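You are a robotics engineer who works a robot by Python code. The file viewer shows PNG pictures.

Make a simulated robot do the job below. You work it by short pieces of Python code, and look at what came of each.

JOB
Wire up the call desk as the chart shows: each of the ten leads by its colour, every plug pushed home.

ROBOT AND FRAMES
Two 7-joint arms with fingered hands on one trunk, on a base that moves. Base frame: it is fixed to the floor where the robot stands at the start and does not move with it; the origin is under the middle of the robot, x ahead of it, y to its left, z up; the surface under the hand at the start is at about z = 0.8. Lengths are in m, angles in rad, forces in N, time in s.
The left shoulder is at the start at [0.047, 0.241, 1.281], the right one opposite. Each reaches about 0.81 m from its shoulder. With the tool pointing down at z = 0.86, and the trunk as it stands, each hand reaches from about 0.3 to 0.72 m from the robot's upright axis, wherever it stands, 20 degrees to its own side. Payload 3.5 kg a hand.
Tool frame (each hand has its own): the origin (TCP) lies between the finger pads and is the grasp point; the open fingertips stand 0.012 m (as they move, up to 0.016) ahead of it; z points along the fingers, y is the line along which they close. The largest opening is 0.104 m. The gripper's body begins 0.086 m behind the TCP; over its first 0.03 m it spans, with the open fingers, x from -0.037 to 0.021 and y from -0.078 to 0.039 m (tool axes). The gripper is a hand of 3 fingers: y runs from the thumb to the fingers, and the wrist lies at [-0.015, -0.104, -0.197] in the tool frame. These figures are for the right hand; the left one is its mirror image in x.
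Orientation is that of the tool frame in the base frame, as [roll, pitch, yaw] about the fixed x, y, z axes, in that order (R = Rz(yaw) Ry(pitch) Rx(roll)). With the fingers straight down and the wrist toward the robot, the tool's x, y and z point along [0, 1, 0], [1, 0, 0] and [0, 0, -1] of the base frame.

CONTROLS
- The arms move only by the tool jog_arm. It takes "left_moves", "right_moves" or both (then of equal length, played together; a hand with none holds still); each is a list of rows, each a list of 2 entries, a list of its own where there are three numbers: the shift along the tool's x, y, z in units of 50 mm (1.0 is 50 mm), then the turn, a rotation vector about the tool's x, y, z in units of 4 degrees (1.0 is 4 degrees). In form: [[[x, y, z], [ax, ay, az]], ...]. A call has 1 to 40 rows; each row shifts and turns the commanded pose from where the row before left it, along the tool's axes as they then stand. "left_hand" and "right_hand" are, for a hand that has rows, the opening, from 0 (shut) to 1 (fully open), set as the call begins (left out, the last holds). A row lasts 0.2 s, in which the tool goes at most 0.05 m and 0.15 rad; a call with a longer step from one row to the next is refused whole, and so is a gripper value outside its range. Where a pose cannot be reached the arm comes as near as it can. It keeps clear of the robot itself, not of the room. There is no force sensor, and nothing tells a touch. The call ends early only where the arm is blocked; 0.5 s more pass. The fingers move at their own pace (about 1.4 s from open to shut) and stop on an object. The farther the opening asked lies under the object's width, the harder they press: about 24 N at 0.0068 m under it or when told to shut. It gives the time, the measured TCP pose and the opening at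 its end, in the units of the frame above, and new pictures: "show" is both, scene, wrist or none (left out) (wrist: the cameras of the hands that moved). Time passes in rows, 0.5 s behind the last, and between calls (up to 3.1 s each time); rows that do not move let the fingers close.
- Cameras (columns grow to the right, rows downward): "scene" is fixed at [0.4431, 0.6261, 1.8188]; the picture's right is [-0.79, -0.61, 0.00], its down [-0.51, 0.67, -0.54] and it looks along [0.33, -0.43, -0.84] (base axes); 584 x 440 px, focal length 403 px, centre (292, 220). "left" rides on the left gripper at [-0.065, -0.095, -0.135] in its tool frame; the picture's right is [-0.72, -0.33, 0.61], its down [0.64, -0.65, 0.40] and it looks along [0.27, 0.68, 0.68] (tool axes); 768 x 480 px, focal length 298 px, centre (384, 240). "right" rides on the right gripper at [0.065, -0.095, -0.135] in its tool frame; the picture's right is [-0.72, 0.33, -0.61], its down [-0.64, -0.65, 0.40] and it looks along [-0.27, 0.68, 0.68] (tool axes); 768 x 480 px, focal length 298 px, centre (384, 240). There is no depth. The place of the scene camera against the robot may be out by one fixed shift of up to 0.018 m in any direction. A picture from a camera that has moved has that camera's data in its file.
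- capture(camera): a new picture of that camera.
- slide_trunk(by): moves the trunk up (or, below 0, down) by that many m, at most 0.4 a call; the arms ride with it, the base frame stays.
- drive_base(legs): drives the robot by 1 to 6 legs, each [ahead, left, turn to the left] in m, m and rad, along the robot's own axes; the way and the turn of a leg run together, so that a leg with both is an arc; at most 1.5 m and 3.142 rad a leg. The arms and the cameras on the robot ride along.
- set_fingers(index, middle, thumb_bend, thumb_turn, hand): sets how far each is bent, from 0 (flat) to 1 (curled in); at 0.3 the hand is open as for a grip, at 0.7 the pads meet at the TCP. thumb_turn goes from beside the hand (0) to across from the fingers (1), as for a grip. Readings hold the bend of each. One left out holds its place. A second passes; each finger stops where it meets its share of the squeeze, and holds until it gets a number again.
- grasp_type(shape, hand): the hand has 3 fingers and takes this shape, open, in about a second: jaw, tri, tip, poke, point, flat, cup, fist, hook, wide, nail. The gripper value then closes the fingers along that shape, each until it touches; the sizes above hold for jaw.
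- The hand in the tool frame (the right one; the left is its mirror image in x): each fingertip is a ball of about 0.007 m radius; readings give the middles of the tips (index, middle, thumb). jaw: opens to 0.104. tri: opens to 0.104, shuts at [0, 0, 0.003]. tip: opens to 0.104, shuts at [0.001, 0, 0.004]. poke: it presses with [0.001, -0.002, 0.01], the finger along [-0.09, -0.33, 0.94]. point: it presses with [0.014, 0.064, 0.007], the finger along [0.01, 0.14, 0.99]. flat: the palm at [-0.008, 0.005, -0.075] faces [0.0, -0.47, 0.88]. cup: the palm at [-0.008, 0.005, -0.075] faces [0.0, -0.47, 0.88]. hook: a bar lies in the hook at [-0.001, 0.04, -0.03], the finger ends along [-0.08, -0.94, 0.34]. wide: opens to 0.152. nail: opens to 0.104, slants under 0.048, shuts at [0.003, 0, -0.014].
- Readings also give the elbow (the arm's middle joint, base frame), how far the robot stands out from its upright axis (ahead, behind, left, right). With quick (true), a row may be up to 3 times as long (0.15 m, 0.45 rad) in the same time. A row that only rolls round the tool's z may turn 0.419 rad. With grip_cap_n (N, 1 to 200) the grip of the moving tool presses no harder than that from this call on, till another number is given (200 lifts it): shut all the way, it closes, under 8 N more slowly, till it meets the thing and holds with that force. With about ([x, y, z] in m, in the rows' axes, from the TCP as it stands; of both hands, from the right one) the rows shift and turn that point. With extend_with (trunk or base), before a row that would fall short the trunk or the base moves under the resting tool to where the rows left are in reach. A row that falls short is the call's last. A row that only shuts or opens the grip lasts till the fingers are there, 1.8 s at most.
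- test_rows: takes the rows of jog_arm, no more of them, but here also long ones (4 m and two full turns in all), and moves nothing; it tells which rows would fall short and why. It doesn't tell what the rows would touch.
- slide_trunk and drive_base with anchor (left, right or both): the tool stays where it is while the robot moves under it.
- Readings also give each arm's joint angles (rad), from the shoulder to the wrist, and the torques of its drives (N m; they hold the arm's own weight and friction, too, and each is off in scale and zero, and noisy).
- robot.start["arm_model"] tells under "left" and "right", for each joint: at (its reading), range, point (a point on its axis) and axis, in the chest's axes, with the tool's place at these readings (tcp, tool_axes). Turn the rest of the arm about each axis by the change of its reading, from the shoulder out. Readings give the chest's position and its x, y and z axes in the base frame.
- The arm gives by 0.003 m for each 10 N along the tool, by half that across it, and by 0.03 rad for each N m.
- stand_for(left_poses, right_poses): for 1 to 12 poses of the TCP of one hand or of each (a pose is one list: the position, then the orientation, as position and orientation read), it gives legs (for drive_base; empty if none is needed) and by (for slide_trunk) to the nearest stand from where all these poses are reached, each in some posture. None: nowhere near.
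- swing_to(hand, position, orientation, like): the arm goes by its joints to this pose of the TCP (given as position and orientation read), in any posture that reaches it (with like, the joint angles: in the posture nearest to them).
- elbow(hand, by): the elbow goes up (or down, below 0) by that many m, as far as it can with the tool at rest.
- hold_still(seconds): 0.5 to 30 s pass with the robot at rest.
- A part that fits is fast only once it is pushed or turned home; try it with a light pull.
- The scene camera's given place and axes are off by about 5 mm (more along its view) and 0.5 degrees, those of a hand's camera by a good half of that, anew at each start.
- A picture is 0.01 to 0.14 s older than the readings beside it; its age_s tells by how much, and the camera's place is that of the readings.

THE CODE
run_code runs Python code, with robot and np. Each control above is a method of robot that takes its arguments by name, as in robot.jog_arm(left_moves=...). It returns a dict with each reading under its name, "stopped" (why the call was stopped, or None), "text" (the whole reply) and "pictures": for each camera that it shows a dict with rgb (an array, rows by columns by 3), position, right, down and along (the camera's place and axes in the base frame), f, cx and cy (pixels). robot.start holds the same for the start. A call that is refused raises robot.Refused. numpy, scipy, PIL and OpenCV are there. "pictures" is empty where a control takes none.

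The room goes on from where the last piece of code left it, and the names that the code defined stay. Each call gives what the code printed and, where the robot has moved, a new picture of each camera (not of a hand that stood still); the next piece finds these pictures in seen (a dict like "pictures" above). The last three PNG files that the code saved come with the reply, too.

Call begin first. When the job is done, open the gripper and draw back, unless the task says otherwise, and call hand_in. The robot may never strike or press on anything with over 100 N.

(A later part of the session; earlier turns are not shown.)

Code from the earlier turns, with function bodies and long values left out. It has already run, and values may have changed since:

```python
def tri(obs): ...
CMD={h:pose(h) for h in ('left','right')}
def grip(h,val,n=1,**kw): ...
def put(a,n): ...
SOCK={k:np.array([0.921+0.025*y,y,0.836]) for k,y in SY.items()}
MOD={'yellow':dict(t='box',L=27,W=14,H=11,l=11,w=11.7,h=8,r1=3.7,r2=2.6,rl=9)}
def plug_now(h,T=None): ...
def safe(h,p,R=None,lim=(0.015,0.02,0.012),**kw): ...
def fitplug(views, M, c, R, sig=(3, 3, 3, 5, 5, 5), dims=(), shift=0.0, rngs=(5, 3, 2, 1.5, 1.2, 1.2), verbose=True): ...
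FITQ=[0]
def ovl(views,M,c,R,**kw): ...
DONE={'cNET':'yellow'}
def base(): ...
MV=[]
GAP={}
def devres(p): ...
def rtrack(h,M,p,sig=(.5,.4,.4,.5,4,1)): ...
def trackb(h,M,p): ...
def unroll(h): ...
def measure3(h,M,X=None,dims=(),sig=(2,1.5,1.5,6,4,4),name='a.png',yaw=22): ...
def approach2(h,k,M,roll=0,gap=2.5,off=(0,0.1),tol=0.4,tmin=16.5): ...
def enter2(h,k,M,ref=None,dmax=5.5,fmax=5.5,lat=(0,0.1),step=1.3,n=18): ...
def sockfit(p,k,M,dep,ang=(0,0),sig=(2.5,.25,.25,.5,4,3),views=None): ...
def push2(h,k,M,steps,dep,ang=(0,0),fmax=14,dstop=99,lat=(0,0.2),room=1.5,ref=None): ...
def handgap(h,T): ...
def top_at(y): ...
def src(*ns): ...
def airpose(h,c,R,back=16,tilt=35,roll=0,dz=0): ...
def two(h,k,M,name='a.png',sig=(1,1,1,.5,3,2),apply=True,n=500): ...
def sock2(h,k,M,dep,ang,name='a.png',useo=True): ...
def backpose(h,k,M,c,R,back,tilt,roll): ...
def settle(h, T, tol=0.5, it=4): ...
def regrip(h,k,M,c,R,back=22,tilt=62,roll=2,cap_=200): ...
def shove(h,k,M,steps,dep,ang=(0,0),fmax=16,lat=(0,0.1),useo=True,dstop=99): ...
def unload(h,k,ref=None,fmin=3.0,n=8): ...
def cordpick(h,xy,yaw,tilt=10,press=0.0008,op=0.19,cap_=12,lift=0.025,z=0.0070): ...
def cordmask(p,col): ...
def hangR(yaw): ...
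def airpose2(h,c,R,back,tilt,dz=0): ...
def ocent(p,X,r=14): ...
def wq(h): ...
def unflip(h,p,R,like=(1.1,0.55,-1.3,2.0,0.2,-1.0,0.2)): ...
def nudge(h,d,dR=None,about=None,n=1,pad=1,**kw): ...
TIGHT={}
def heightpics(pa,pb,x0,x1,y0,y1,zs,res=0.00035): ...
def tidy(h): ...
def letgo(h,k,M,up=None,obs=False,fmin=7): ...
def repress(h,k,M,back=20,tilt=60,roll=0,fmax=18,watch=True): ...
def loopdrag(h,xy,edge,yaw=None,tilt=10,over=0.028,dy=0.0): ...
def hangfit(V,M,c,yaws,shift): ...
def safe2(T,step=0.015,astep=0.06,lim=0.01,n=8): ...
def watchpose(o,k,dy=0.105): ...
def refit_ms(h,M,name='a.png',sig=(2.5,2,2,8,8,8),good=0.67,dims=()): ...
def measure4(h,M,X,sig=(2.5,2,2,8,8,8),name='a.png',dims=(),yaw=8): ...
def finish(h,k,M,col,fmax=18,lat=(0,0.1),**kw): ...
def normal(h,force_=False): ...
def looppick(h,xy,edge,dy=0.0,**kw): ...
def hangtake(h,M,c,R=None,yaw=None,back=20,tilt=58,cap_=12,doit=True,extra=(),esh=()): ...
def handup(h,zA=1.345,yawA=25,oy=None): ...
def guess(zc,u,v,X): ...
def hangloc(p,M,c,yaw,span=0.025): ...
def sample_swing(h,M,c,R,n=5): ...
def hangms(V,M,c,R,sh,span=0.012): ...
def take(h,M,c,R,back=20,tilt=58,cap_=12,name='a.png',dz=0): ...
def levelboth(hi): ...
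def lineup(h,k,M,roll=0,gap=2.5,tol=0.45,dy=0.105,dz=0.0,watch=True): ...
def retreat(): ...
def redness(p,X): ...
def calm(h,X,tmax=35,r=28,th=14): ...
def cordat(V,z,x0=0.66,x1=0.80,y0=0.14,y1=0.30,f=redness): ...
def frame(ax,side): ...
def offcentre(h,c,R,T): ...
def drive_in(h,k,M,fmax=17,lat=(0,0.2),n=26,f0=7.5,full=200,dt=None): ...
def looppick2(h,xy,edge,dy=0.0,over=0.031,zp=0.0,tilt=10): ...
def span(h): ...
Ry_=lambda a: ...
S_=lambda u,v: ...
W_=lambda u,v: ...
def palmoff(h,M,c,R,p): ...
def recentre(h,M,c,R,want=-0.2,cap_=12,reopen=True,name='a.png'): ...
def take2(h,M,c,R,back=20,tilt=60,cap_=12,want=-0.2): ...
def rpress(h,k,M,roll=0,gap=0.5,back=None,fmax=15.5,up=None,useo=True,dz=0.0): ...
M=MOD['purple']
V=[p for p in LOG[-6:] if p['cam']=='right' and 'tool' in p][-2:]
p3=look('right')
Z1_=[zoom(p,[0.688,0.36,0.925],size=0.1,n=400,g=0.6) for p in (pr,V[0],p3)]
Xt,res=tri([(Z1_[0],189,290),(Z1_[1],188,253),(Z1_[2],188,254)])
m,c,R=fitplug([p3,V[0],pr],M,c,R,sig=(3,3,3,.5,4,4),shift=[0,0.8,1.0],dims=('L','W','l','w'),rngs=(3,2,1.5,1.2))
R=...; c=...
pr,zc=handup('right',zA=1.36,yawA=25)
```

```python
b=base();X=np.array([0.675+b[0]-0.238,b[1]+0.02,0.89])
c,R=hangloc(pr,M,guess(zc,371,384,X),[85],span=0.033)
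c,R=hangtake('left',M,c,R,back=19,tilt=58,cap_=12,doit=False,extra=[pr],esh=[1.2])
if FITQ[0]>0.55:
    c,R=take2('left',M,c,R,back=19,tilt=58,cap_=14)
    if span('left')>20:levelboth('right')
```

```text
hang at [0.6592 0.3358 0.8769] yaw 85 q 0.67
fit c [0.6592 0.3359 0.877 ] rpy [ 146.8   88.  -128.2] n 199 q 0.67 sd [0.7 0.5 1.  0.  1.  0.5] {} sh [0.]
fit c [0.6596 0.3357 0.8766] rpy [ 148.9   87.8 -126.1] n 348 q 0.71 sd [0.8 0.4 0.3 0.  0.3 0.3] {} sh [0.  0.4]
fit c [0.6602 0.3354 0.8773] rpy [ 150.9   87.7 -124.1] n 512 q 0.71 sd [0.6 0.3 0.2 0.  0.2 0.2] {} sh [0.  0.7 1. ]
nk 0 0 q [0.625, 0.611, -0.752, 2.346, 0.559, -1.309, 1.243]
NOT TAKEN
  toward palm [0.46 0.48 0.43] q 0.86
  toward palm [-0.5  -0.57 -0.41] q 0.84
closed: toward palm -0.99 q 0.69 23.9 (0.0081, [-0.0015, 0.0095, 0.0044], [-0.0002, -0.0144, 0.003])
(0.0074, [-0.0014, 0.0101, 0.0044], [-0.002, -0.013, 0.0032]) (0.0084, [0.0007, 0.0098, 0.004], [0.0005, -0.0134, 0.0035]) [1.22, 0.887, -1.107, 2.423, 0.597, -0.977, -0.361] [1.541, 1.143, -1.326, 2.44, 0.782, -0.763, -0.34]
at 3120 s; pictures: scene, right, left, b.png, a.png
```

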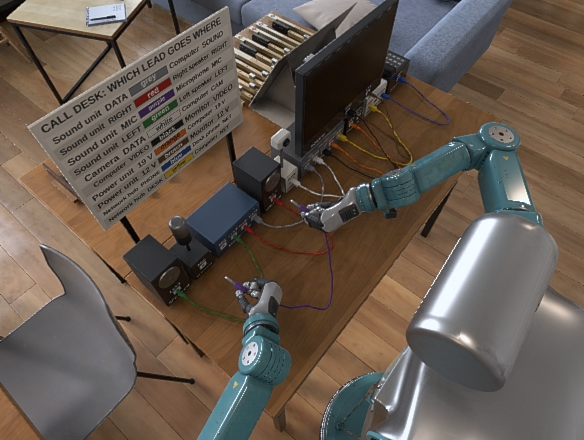

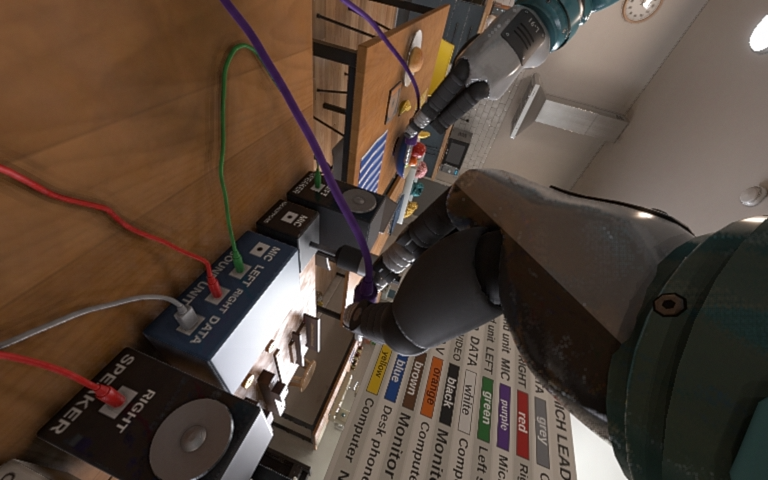

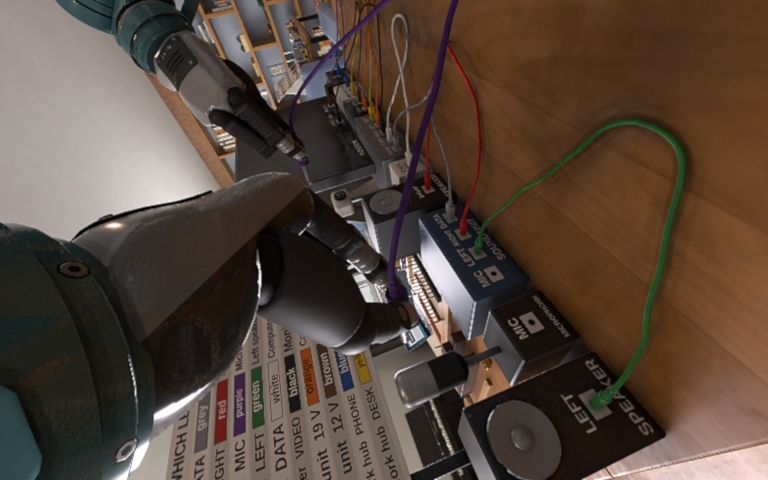

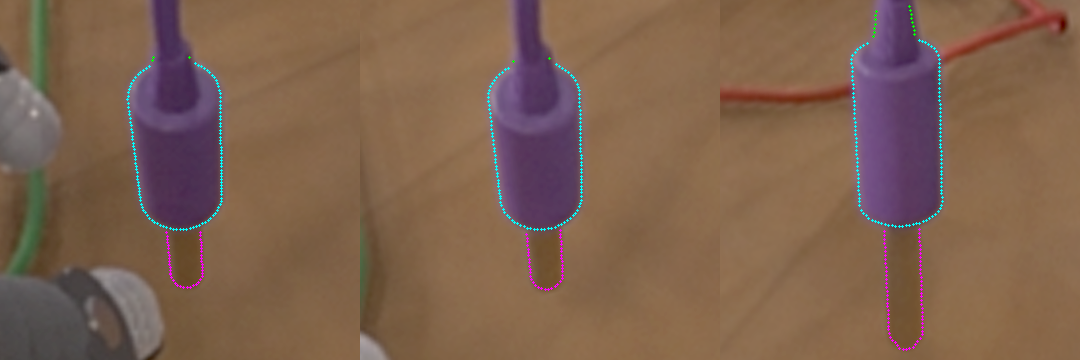

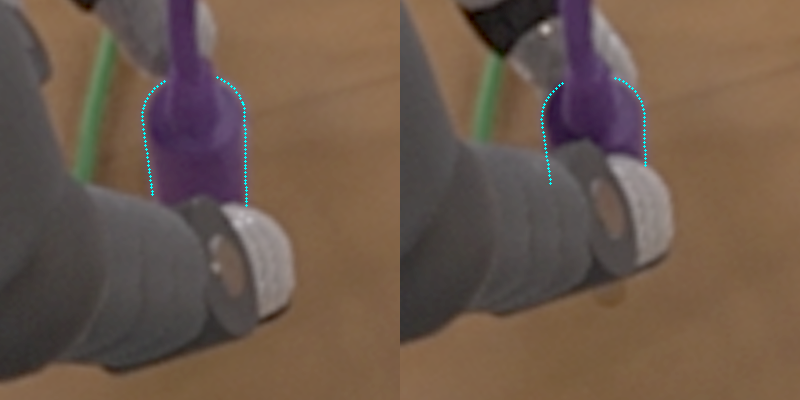

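```python
r=measure4('right',M,[0.735,0.29,0.935],dims=('l','w','W'));print(offcentre('right',r[1],r[2],MV[0]['tool']),wq('left'))
```

```text
nk [23, 31, 29]
starts 10.7 s
fit c [0.7345 0.2899 0.9367] rpy [-0.1 -2.1  9.1] n 702 q 0.74 sd [0.3 0.3 0.1 0.  0.2 0.2] {'l': 29.4, 'w': 6.3, 'W': 13.7} sh [0.  0.4 0.3]
in hand (roll,pitch,yaw vs tilt 35): [ 0.4 21.1  1.1] [-9.2 -0.7 17.9]
(0.0077, [0.0007, 0.0098, 0.004], [0.0002, -0.0126, 0.0032]) tilt 56.1 back 17.3
[(16.9, 0.5), (17.7, -0.4)] (0.0074, [-0.0014, 0.0101, 0.0044], [-0.002, -0.013, 0.0032])
at 3132 s; pictures: scene, right, left, a.png
```

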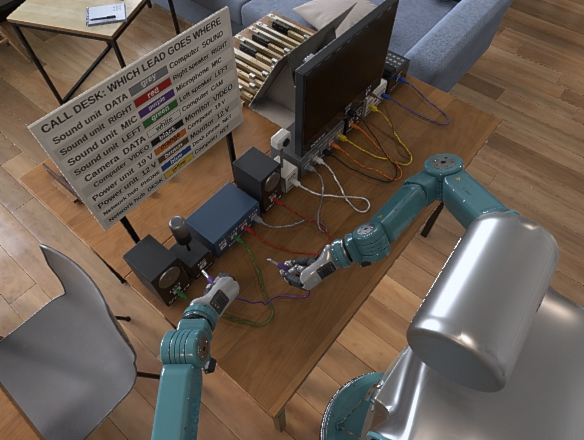

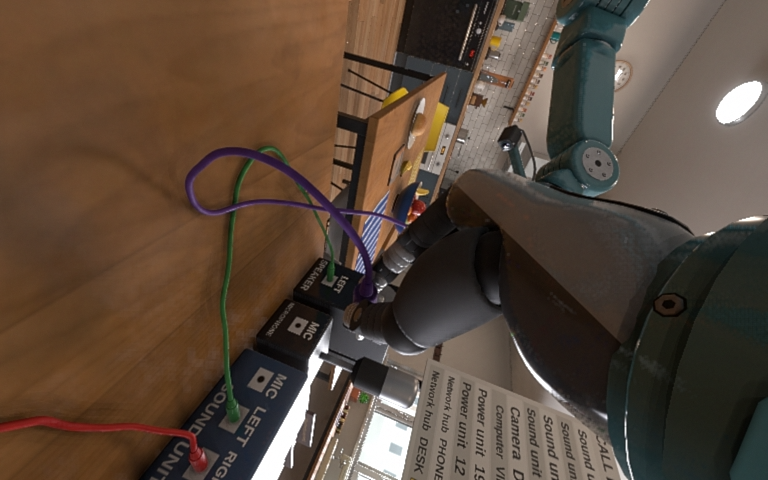

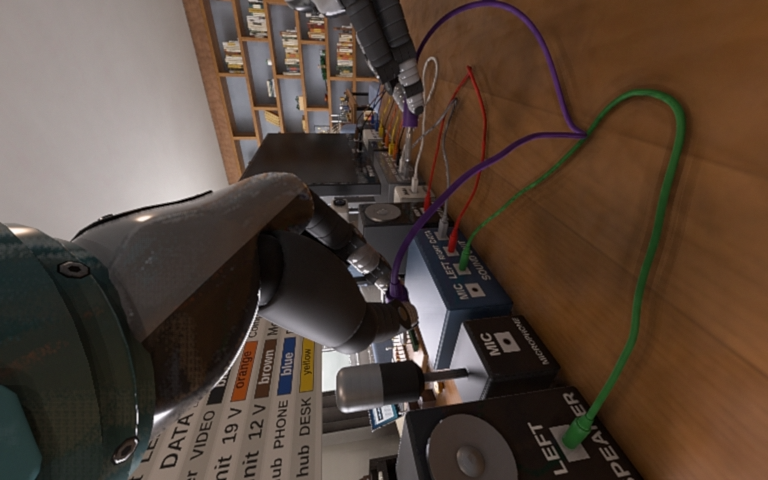

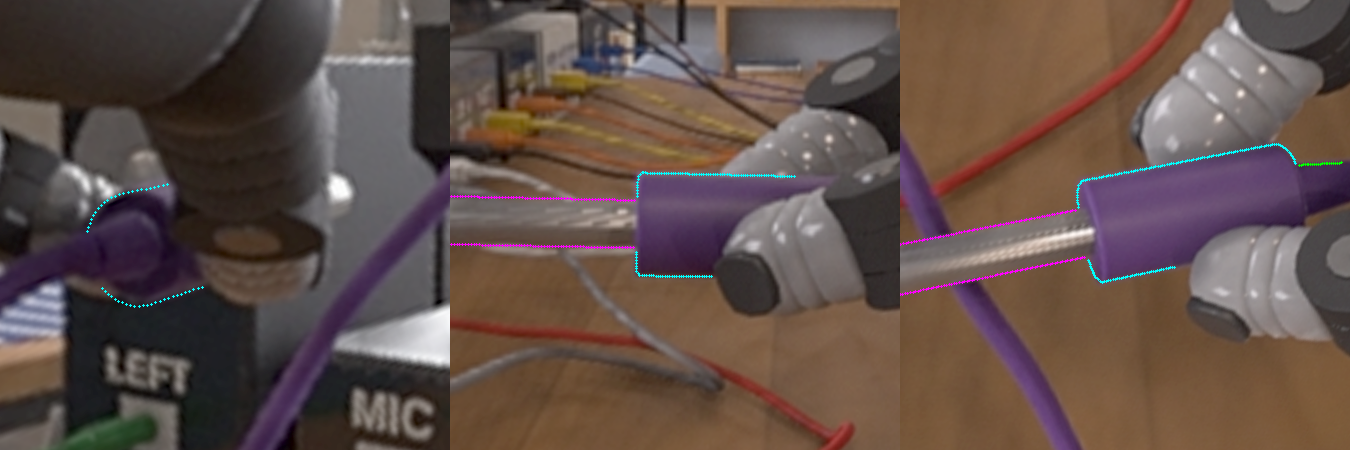

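```python
M.update(l=29.5,w=6.3,W=13.8)
wp,wR=watchpose('left','suMIC',0.115);safe('left',wp+[-0.012,0,0.0],wR,lim=(0.010,0.018,0.006));c_,R_=plug_now('left');print('left tip',c_+R_[:,0]*0.0295)
res=lineup('right','suMIC',M,roll=-15,watch=False);print(wq('right'))
p,po=two('right','suMIC',M,apply=False,name=None);c,R=plug_now('right',p['tool']);put(ovl([p,po],M,c,R,n=600,size=0.08,marks=[SOCK['suMIC']]),'b.png')
```

```text
left tip [0.8823 0.4084 0.901 ]
at home: neighbours {'suRIGHT': 45.5, 'suDATA': 83.4, 'suLEFT': 7.9} face 9.2 desk 29.3
q [1.328, 0.365, -1.536, 1.559, 0.407, -0.77, -0.414] slip [-1.23  0.08]
  servo [-3.85  0.8   0.36] [-0.3  0. ] 15 sd 0.18 
  servo [-2.96 -0.19 -0.2 ] [-0.3 -0. ] 15 sd 0.17 
two: tip [-2.62  0.65  0.36] [-0.6  0.4] q 0.49 was [-2.96 -0.19 -0.2 ] w 0.0078
(0.0078, [0.0007, 0.0098, 0.004], [0.0002, -0.0132, 0.0038])
two: tip [-2.62  0.71  0.42] [-0.8  0.4] q 0.47 was [-2.96 -0.19 -0.2 ] w 0.0078
at 3138 s; pictures: scene, right, left, b.png
```

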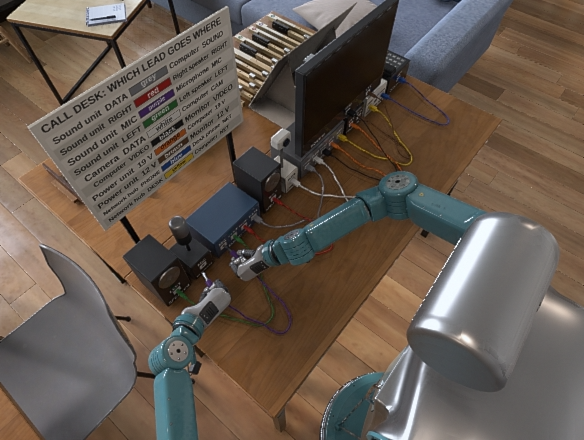

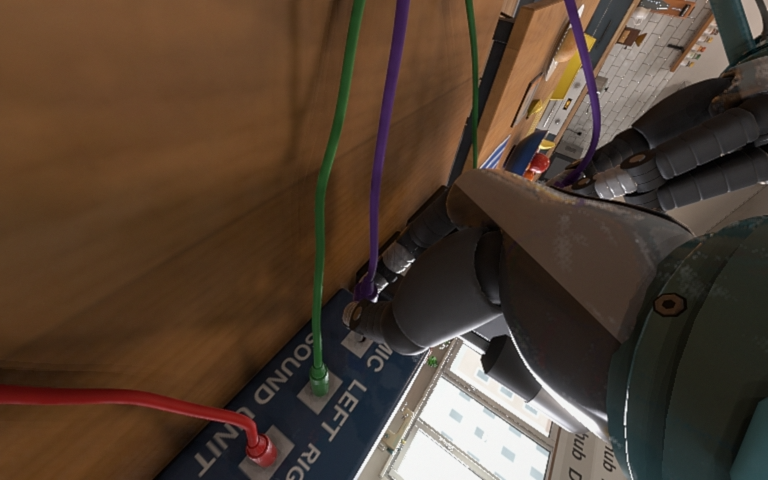

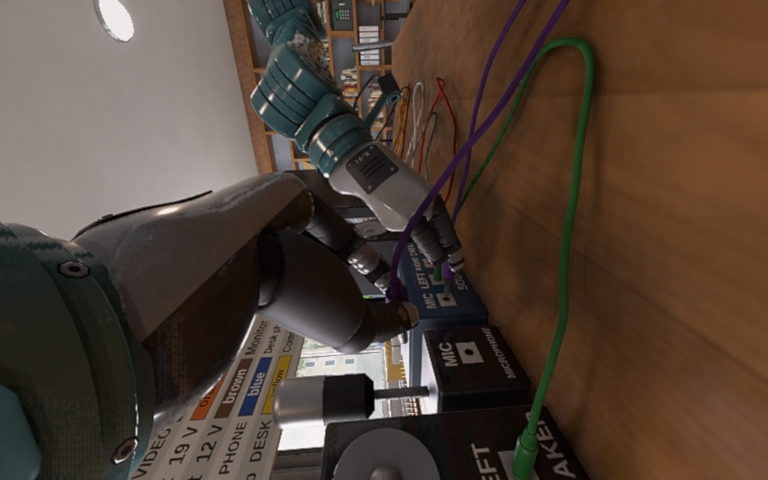

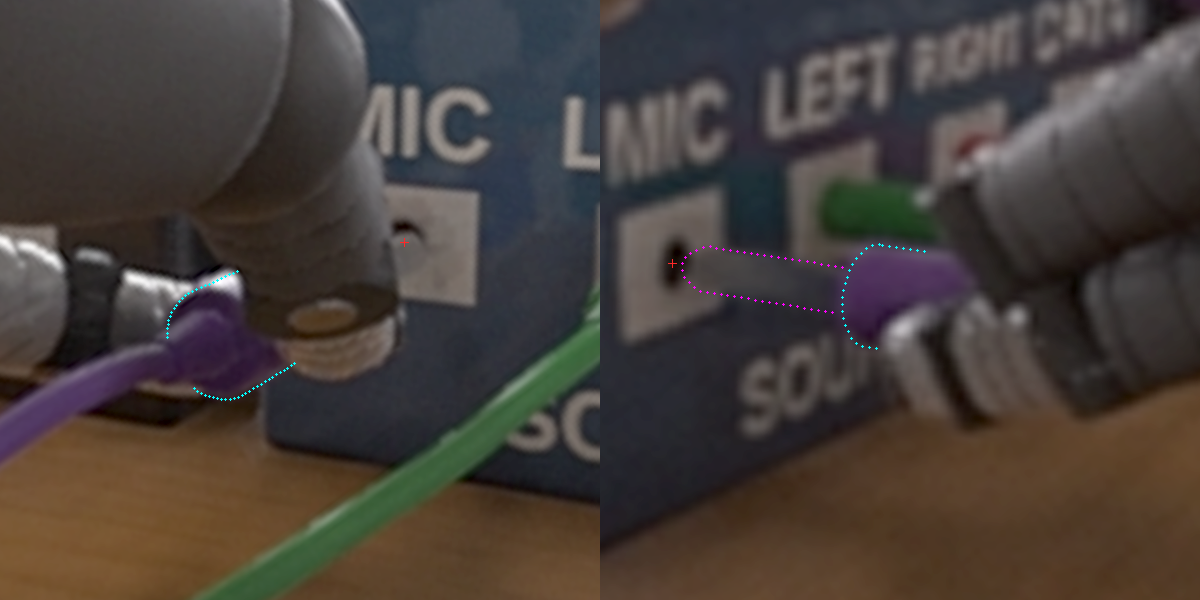

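```python
TIGHT['right']=False
res=drive_in('right','suMIC',M,fmax=15,lat=(-0.35,-0.2),full=14,n=34);print(res[0])
p,dp,an,q,c,R=sock2('right','suMIC',M,min(res[1][0],M['l']),(0,0));print(dp,an,q)
```

```text
tool [-1.3 -0.6 -0.3] F [ 2.4  1.6 -2.1] w 0.0068 x 0.0007 0.0002 span 23.0 15
tool [0.2 0.1 0.5] F [ 2.4  0.8 -1.6] w 0.0068 x 0.0007 0.0002 span 23.0 16
tool [ 0.7 -0.4 -0.2] F [ 3.   0.7 -1.9] w 0.0068 x 0.0007 0.0002 span 23.0 16
tool [ 2.7  0.2 -0.4] F [ 2.9  1.  -2. ] w 0.0068 x 0.0007 0.0002 span 23.0 15
tool [ 4.7 -0.3 -0.4] F [ 2.  -0.1 -1.4] w 0.007 x 0.0007 0.0003 span 22.5 17
tool [ 6.8 -0.5  0.5] F [ 3.7  0.6 -2.2] w 0.007 x 0.0007 0.0003 span 22.5 16
tool [ 8.9  0.  -0.7] F [ 2.6  0.3 -1.4] w 0.007 x 0.0007 0.0003 span 22.5 16
tool [10.2  0.2  0.2] F [ 5.3  0.4 -1.9] w 0.007 x 0.0007 0.0003 span 22.5 17
tool [12.1 -0.4 -0.7] F [ 6.5  0.9 -2.4] w 0.007 x 0.0007 0.0015 span 22.2 16
tight
tool [13.9  0.  -0.4] F [ 6.1  0.7 -1.9] w 0.007 x 0.0007 0.0015 span 22.2 16
tool [16.7 -0.4  0.1] F [ 6.1  0.3 -1.7] w 0.007 x 0.0007 0.0015 span 22.2 14
tool [17.4  0.1  0.4] F [ 7.4  0.2 -1.4] w 0.0071 x 0.0007 0.0015 span 22.2 15
tool [18.6  0.4  0.5] F [ 9.9  0.4 -1.2] w 0.0071 x 0.0007 0.0015 span 22.2 15
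tool [19.5  0.5 -0.2] F [12.8  1.  -2.1] w 0.0071 x 0.0007 0.0015 span 22.2 13
tool [20.5  0.7 -0.3] F [15.6  1.7 -3.4] w 0.0072 x 0.0007 0.002 span 22.3 14
force
19.49739118565077 [-1.3999 -0.9211] 0.35053556104376543
at 3147 s; pictures: scene, right, a.png
```

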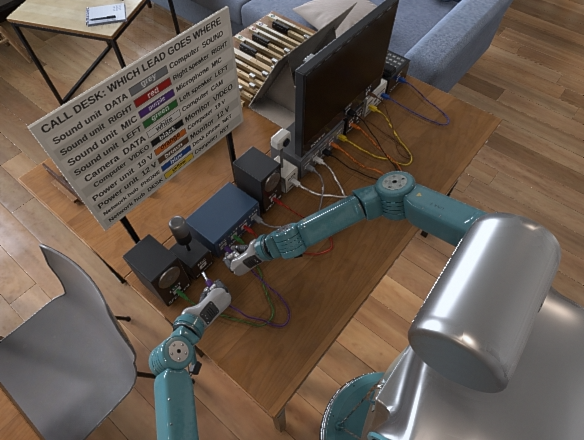

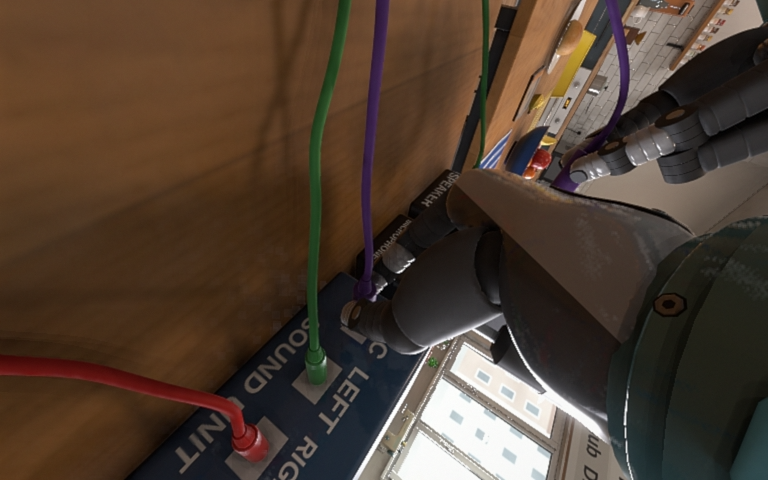

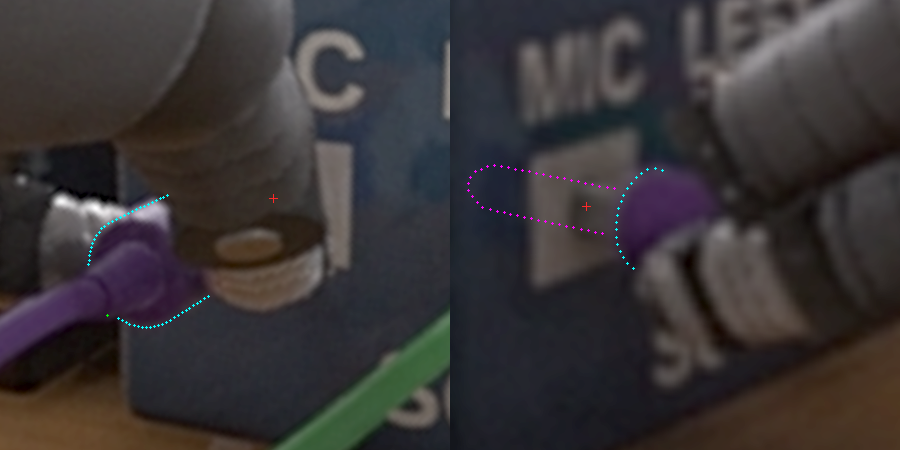

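```python
grip('right',0,n=2,grip_cap_n=21);TIGHT['right']=True
res=drive_in('right','suMIC',M,fmax=23,lat=(-0.1,-0.2),n=14);print(res[0])
p,dp,an,q,c,R=sock2('right','suMIC',M,min(res[1][0],M['l']),(0,0));print(dp,an,q)
```

```text
tool [24.4  0.1 -0.1] F [12.4 -0.1 -1.9] w 0.0073 x 0.0006 0.001 span 21.9 17
tool [26.1  0.  -0. ] F [13.2  0.1 -2.2] w 0.0073 x 0.0006 0.001 span 21.9 16
tool [28.6  0.1 -0.1] F [12.6 -0.4 -2.3] w 0.0073 x 0.0006 0.001 span 21.9 18
tool [30.9  0.2 -0.5] F [13.8 -0.7 -2.8] w 0.0073 x 0.0006 0.001 span 21.9 18
tool [31.2  0.3 -0.5] F [17.8  0.1 -2.2] w 0.0073 x 0.0006 0.001 span 21.9 18
tool [31.8  0.7 -0.3] F [22.1  1.6 -4. ] w 0.0082 x 0.0006 0.0021 span 21.6 18
tool [32.8  1.1 -0.4] F [27.5  2.7 -5.8] w 0.0085 x 0.0008 0.0028 span 21.7 21
force
29.65331842058759 [-0.5002  0.228 ] 0.37598218961150326
at 3153 s; pictures: scene, right, a.png
```

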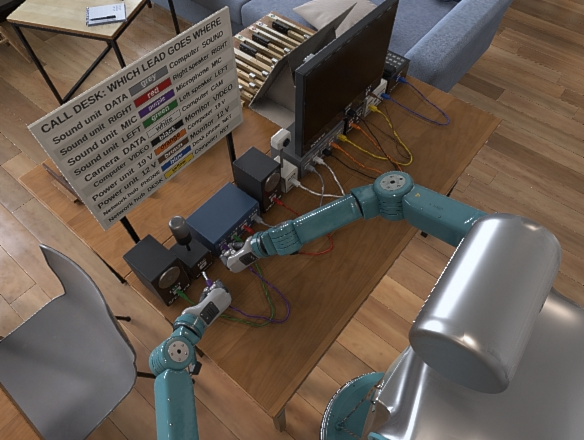

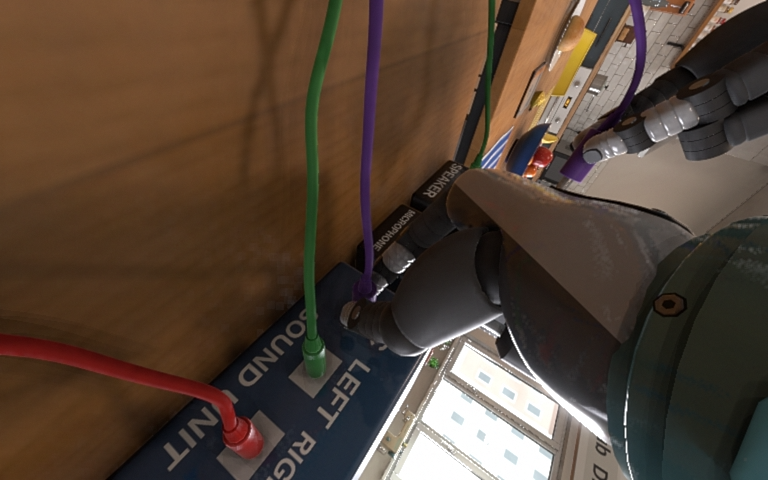

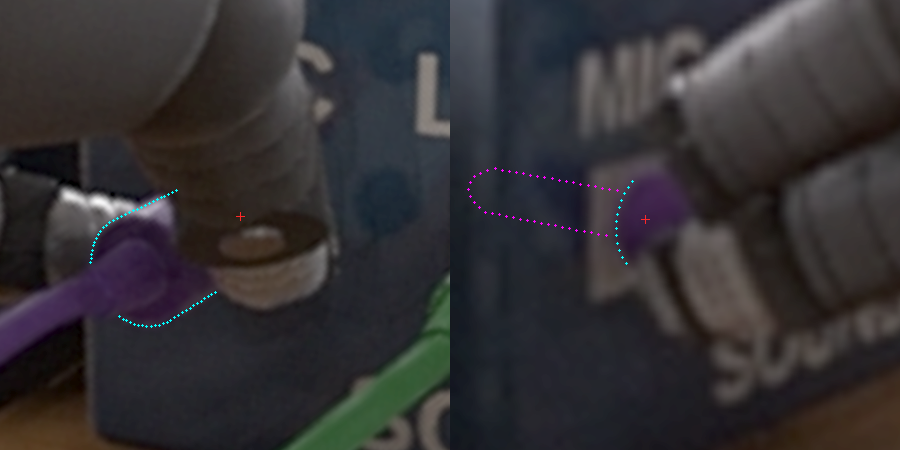

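```python
g=letgo('right','suMIC',M,up=[-0.02,0.004,0.035]);DONE['suMIC']='purple';print(g,wq('left'))
```

```text
unload [27.5  2.7 -5.8]
  unload [18.1 -0.4 -2.8]
  unload [ 8.9 -3.2 -1.9]
suMIC tip rel mm (in,left,up) [29.55  0.34 -0.32] roll,pitch(down+),yaw [0.  0.3 0.9]
GAP -0.05 q 0.48 36 20
-0.05203467448410137 (0.0076, [-0.0008, 0.0098, 0.0042], [-0.0009, -0.0129, 0.0029])
at 3158 s; pictures: scene, right, a.png
```

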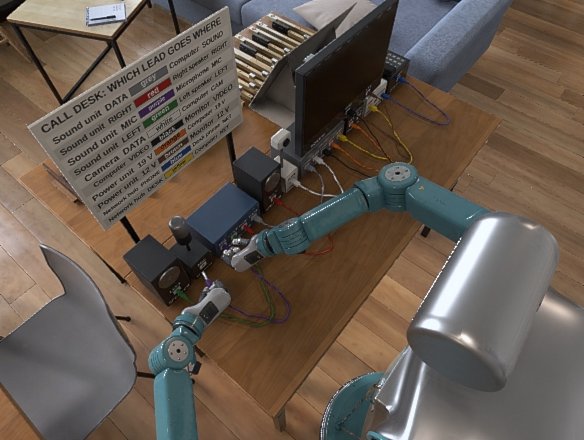

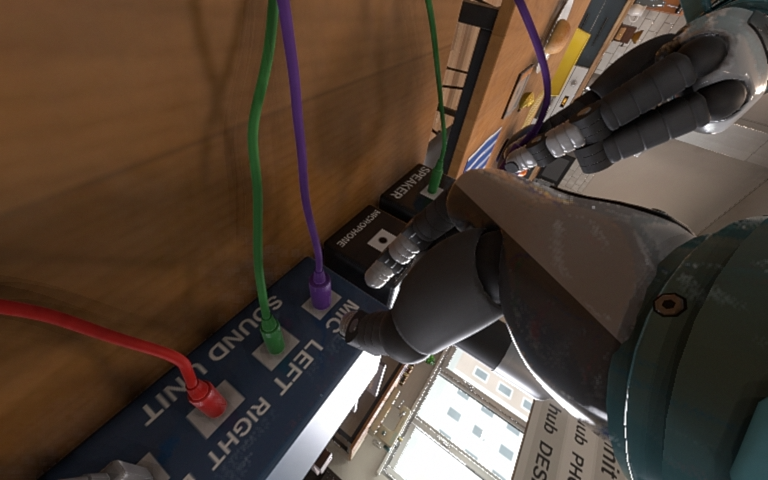

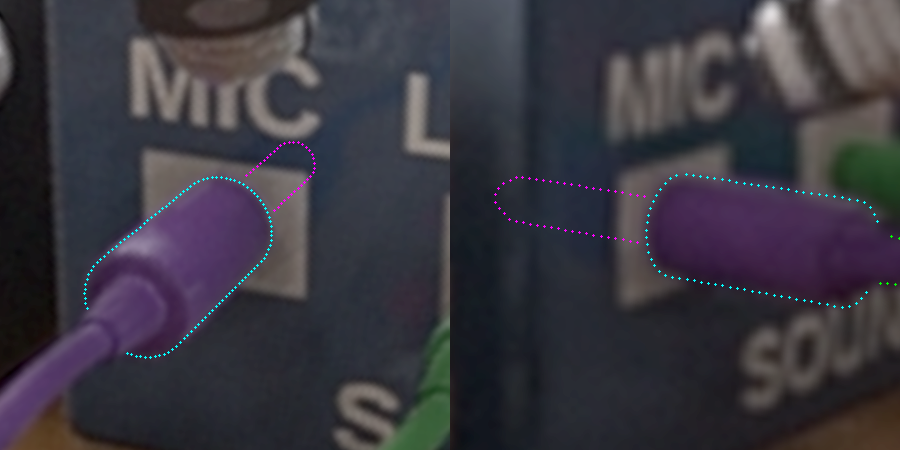

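```python
safe('right',CMD['right'][0]+[-0.05,-0.05,0.07],lim=(0.002,0.012,0.004),step=0.015,grip=0.22)
r=measure4('left',M,[0.735,0.385,0.935]);print(offcentre('left',r[1],r[2],MV[0]['tool']))
```

```text
nk [14, 28, 20]
starts 3.3 s
fit c [0.7341 0.3878 0.9369] rpy [-0.4 -2.9 -5.3] n 813 q 0.80 sd [0.3 0.3 0.1 0.  0.1 0.1] {} sh [0.  0.2 0.4]
in hand (roll,pitch,yaw vs tilt 35): [ 0.9 19.9  3. ] [10.8 -2.6 20.1]
(0.0076, [-0.0008, 0.0098, 0.0042], [-0.0009, -0.0129, 0.0029]) tilt 55.0 back 20.3
[(20.3, 0.3), (20.3, -0.3)]
at 3172 s; pictures: scene, right, left, a.png
```

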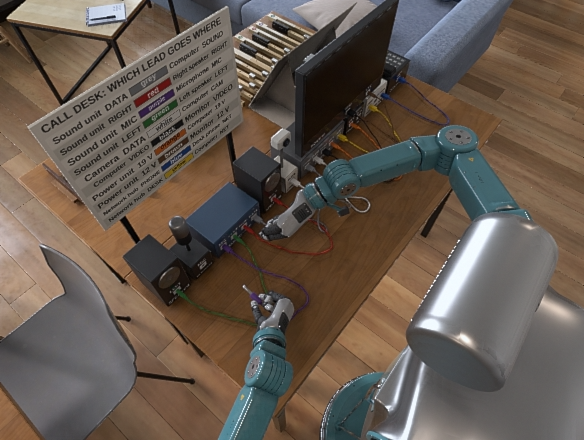

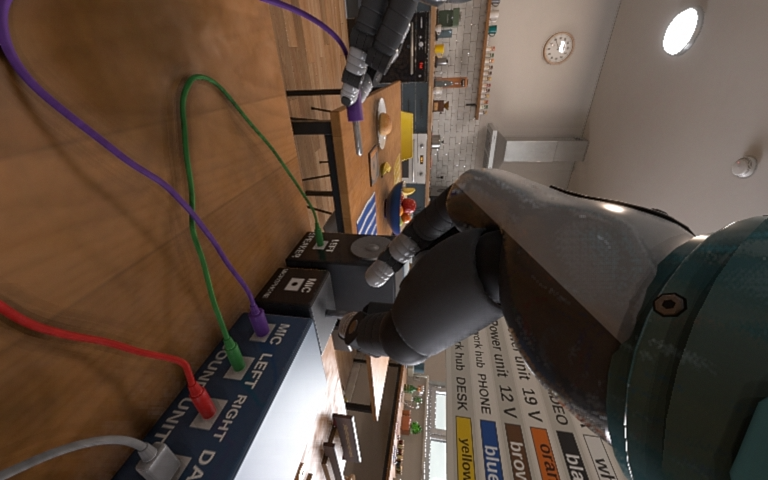

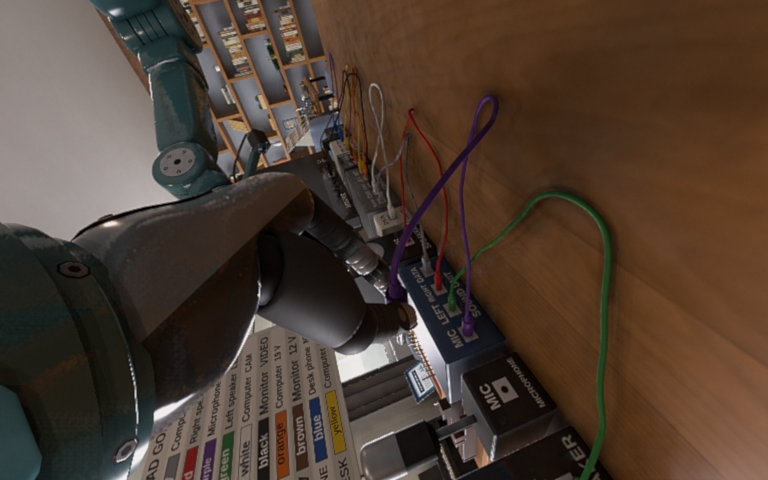

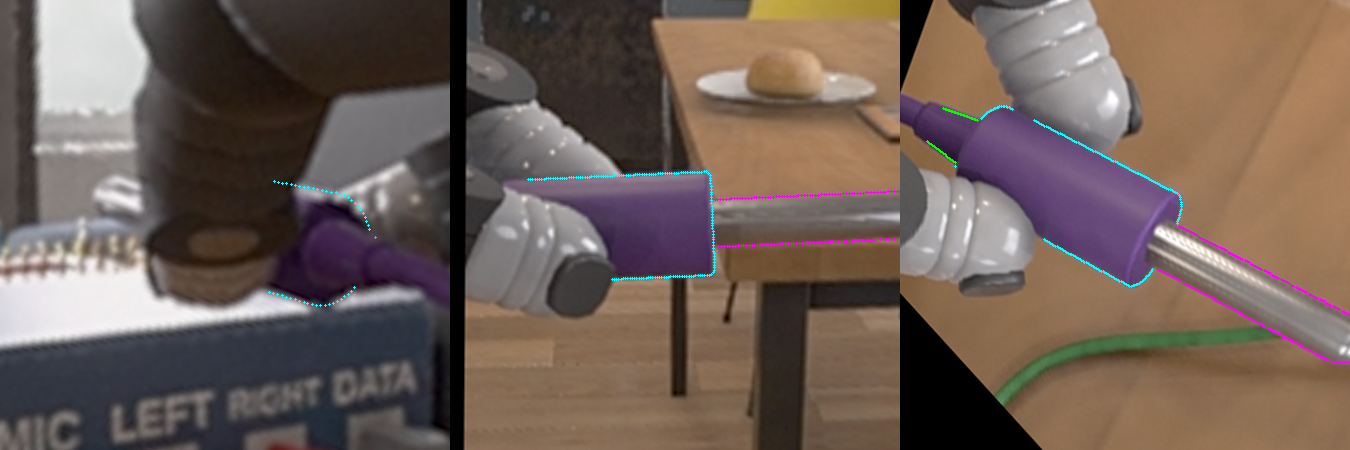

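```python
M=MOD['purple'];print(M)
p,po=lineup('left','mic',M)
```

```text
{'t': 'cyl', 'L': 28.2, 'W': 13.8, 'l': 29.5, 'w': 6.3, 'r1': 3.7, 'r2': 2.5, 'rl': 9, 'ch': 1.3, 'cl': 2.5}
at home: neighbours {'spkL': 47.3, 'suLEFT': 82.3, 'suMIC': 42.0} face 12.3 desk 31.8
q [1.136, 0.607, -1.281, 1.611, 0.808, -0.435, -0.867] slip [-0.23 -0.02]
  servo [-3.34  0.66  0.22] [ 0.4 -0.2] 11 sd 0.31 
  servo [-3.55  0.58 -0.71] [ 0.3 -0.2] 12 sd 0.31 
  servo [-3.45  0.32  0.02] [ 0.3 -0.3] 12 sd 0.31 
two: tip [-3.43 -0.48  0.07] [ 0.  -1.4] q 0.58 was [-3.45  0.32  0.03] w 0.0071
at 3180 s; pictures: scene, right, left, b.png
```

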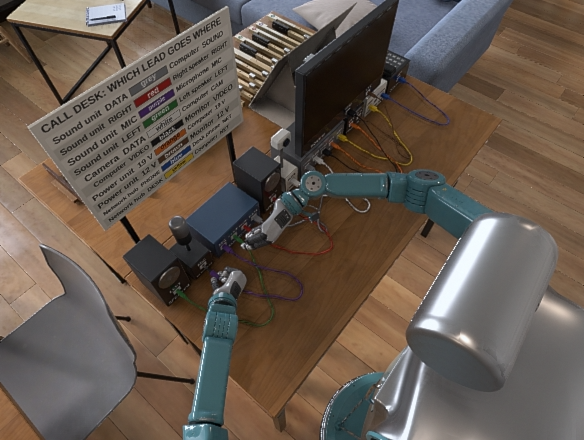

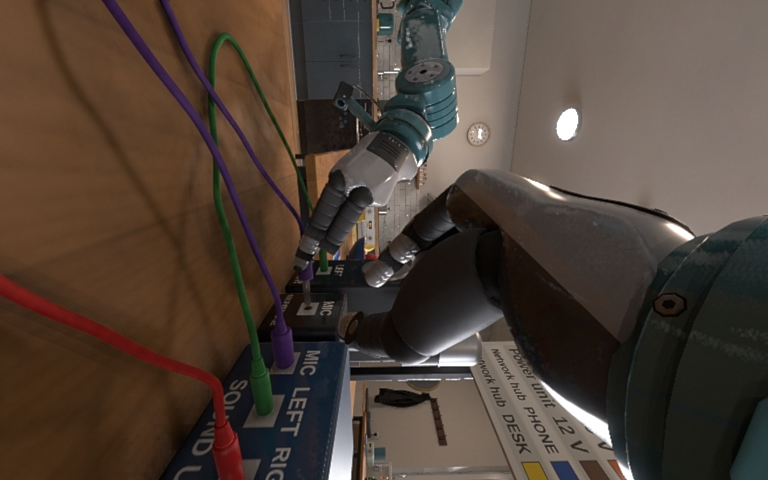

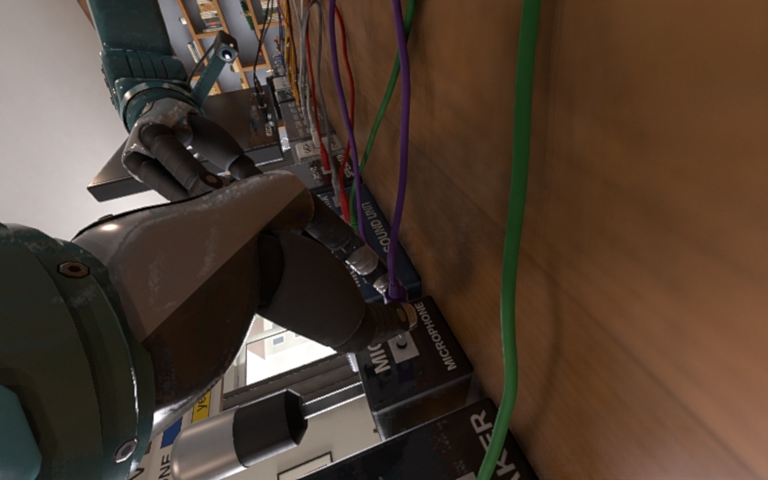

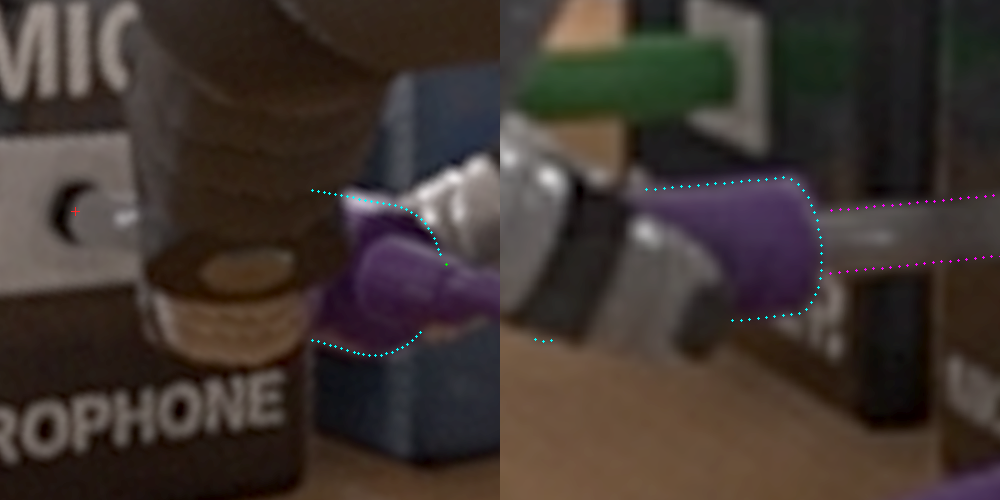

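```python
TIGHT['left']=False
res=drive_in('left','mic',M,fmax=15,lat=(0.4,0.15),full=14,n=34);print(res)
p,po=two('left','mic',M,apply=False,name='b.png')
```

```text
tool [-1.9  0.1  0.3] F [ 0.9 -1.  -0.8] w 0.0071 x -0.0011 -0.0009 span 23.2 12
tool [-0.4 -0.2  0.3] F [ 0.8 -0.7 -0.5] w 0.0071 x -0.0011 -0.0009 span 23.2 13
tool [0.2 0.6 0.3] F [ 0.8 -0.7 -0.6] w 0.0071 x -0.0011 -0.0009 span 23.2 12
tool [ 1.9  0.7 -0.2] F [ 1.1 -1.1 -0.7] w 0.0071 x -0.0011 -0.0009 span 23.2 12
tool [3.1 0.3 1. ] F [ 1.1 -0.9 -0.4] w 0.0071 x -0.0011 -0.0009 span 23.2 14
tool [ 5.  -0.6 -0. ] F [ 1.4 -1.3 -0.8] w 0.0071 x -0.0011 -0.0009 span 23.2 13
tool [7.2 0.  0.1] F [ 2.4 -2.  -1.6] w 0.0071 x -0.0011 -0.0009 span 23.2 12
tool [9.4 0.4 0.1] F [ 3.2 -1.6 -1.2] w 0.0071 x -0.0011 -0.0009 span 23.2 12
tool [10.6  0.2  0.1] F [ 4.7 -2.2 -1.3] w 0.0071 x -0.0011 -0.0009 span 23.2 12
tool [12.5  0.  -0.7] F [3.8 0.  0.4] w 0.0071 x -0.0011 -0.0009 span 23.2 13
tool [15.7  0.9  0.7] F [ 4.6 -1.4 -1.1] w 0.0071 x -0.0011 -0.0009 span 23.2 12
tight
tool [17.5  0.7  0.1] F [ 4.9 -0.7 -0.3] w 0.0071 x -0.0011 -0.0009 span 23.2 13
tool [18.4  0.2 -0.2] F [ 7.8 -2.  -0.9] w 0.0075 x -0.0013 -0.0009 span 22.0 13
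tool [20.2 -0.3 -0.7] F [ 9.3 -1.1 -0.1] w 0.0076 x -0.0013 -0.0009 span 22.0 14
tool [21.  -0.2 -0. ] F [12.9 -2.4 -0.8] w 0.0079 x -0.0013 -0.0009 span 22.0 13
tool [23.9  0.1 -0. ] F [11.4 -2.3 -1.1] w 0.0079 x -0.0013 -0.0009 span 22.0 13
tool [25.9  0.  -0.1] F [11.2 -2.4 -1.2] w 0.0079 x -0.0013 -0.0009 span 22.0 13
tool [27.4  0.4  0.2] F [11.9 -2.4 -1.4] w 0.0079 x -0.0013 -0.0009 span 22.0 12
tool [29.3  0.3  0.5] F [12.1 -2.6 -0.8] w 0.0079 x -0.0013 -0.0009 span 22.0 13
tool [31.   0.6 -0. ] F [14.4 -2.3 -0.6] w 0.0079 x -0.0013 -0.0009 span 22.0 12
tool [31.7  0.3 -0.2] F [18.1 -3.1 -1.1] w 0.008 x -0.0013 -0.0009 span 22.0 12
('force', array([31.7398,  0.2636, -0.2172]), array([18.113 , -3.0917, -1.0685]))
two: tip [32.84 -0.58  1.24] [-1.4 -0.6] q 0.27 was [31.74  0.26 -0.22] w 0.008
at 3192 s; pictures: scene, left, b.png
```

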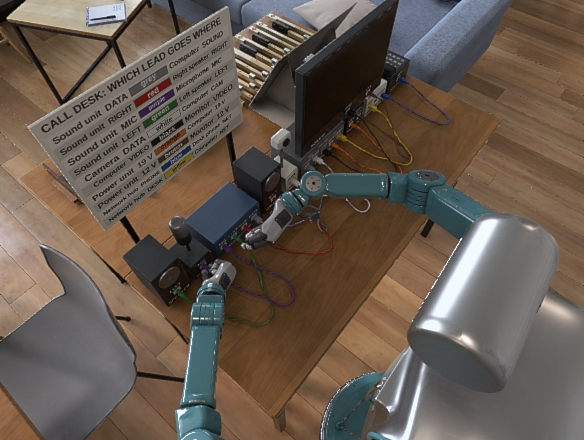

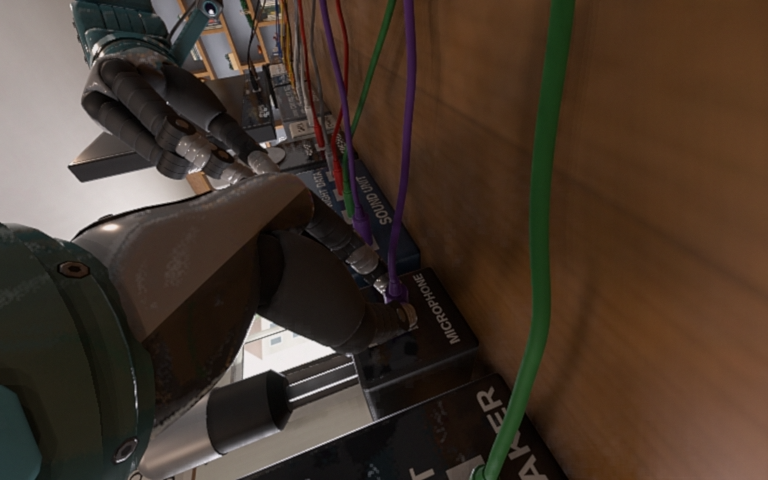

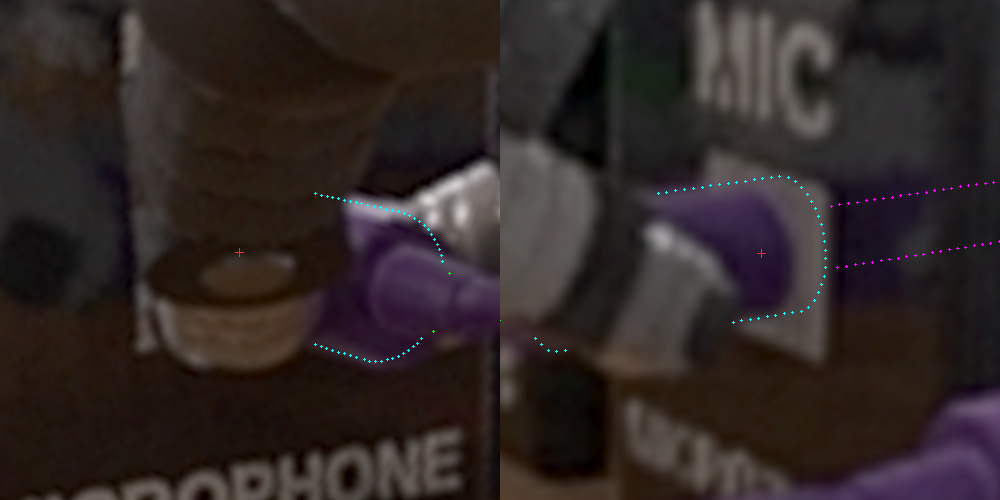

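```python
g=letgo('left','mic',M);DONE['mic']='purple';print(g);print(DONE);print({k:round(v,2) for k,v in GAP.items()})
```

```text
unload [18.1 -3.1 -1.1]
  unload [10.7 -1.5  0.1]
mic tip rel mm (in,left,up) [29.41 -0.29 -0.29] roll,pitch(down+),yaw [-0.   0.8 -0.7]
GAP 0.09 q 0.50 30 17
0.0925660558426955
{'cNET': 'yellow', 'hDESK': 'yellow', 'phone': 'blue', 'hPHONE': 'blue', 'p19': 'orange', 'c19': 'orange', 'cVIDEO': 'black', 'mVIDEO': 'black', 'p12': 'brown', 'm12': 'brown', 'cCAM': 'white', 'cam': 'white', 'spkR': 'red', 'suRIGHT': 'red', 'suDATA': 'grey', 'cSOUND': 'grey', 'spkL': 'green', 'suLEFT': 'green', 'suMIC': 'purple', 'mic': 'purple'}
{'phone': np.float64(0.3), 'hPHONE': np.float64(-0.17), 'p19': np.float64(0.32), 'c19': np.float64(0.51), 'cVIDEO': np.float64(0.56), 'mVIDEO': np.float64(0.94), 'p12': np.float64(0.41), 'm12': np.float64(0.3), 'cCAM': np.float64(0.23), 'cam': np.float64(0.15), 'spkR': np.float64(0.2), 'suRIGHT': np.float64(0.19), 'suDATA': np.float64(0.3), 'cSOUND': np.float64(-0.18), 'spkL': np.float64(0.28), 'suLEFT': np.float64(0.57), 'suMIC': np.float64(-0.05), 'mic': np.float64(0.09)}
at 3197 s; pictures: scene, left, a.png
```

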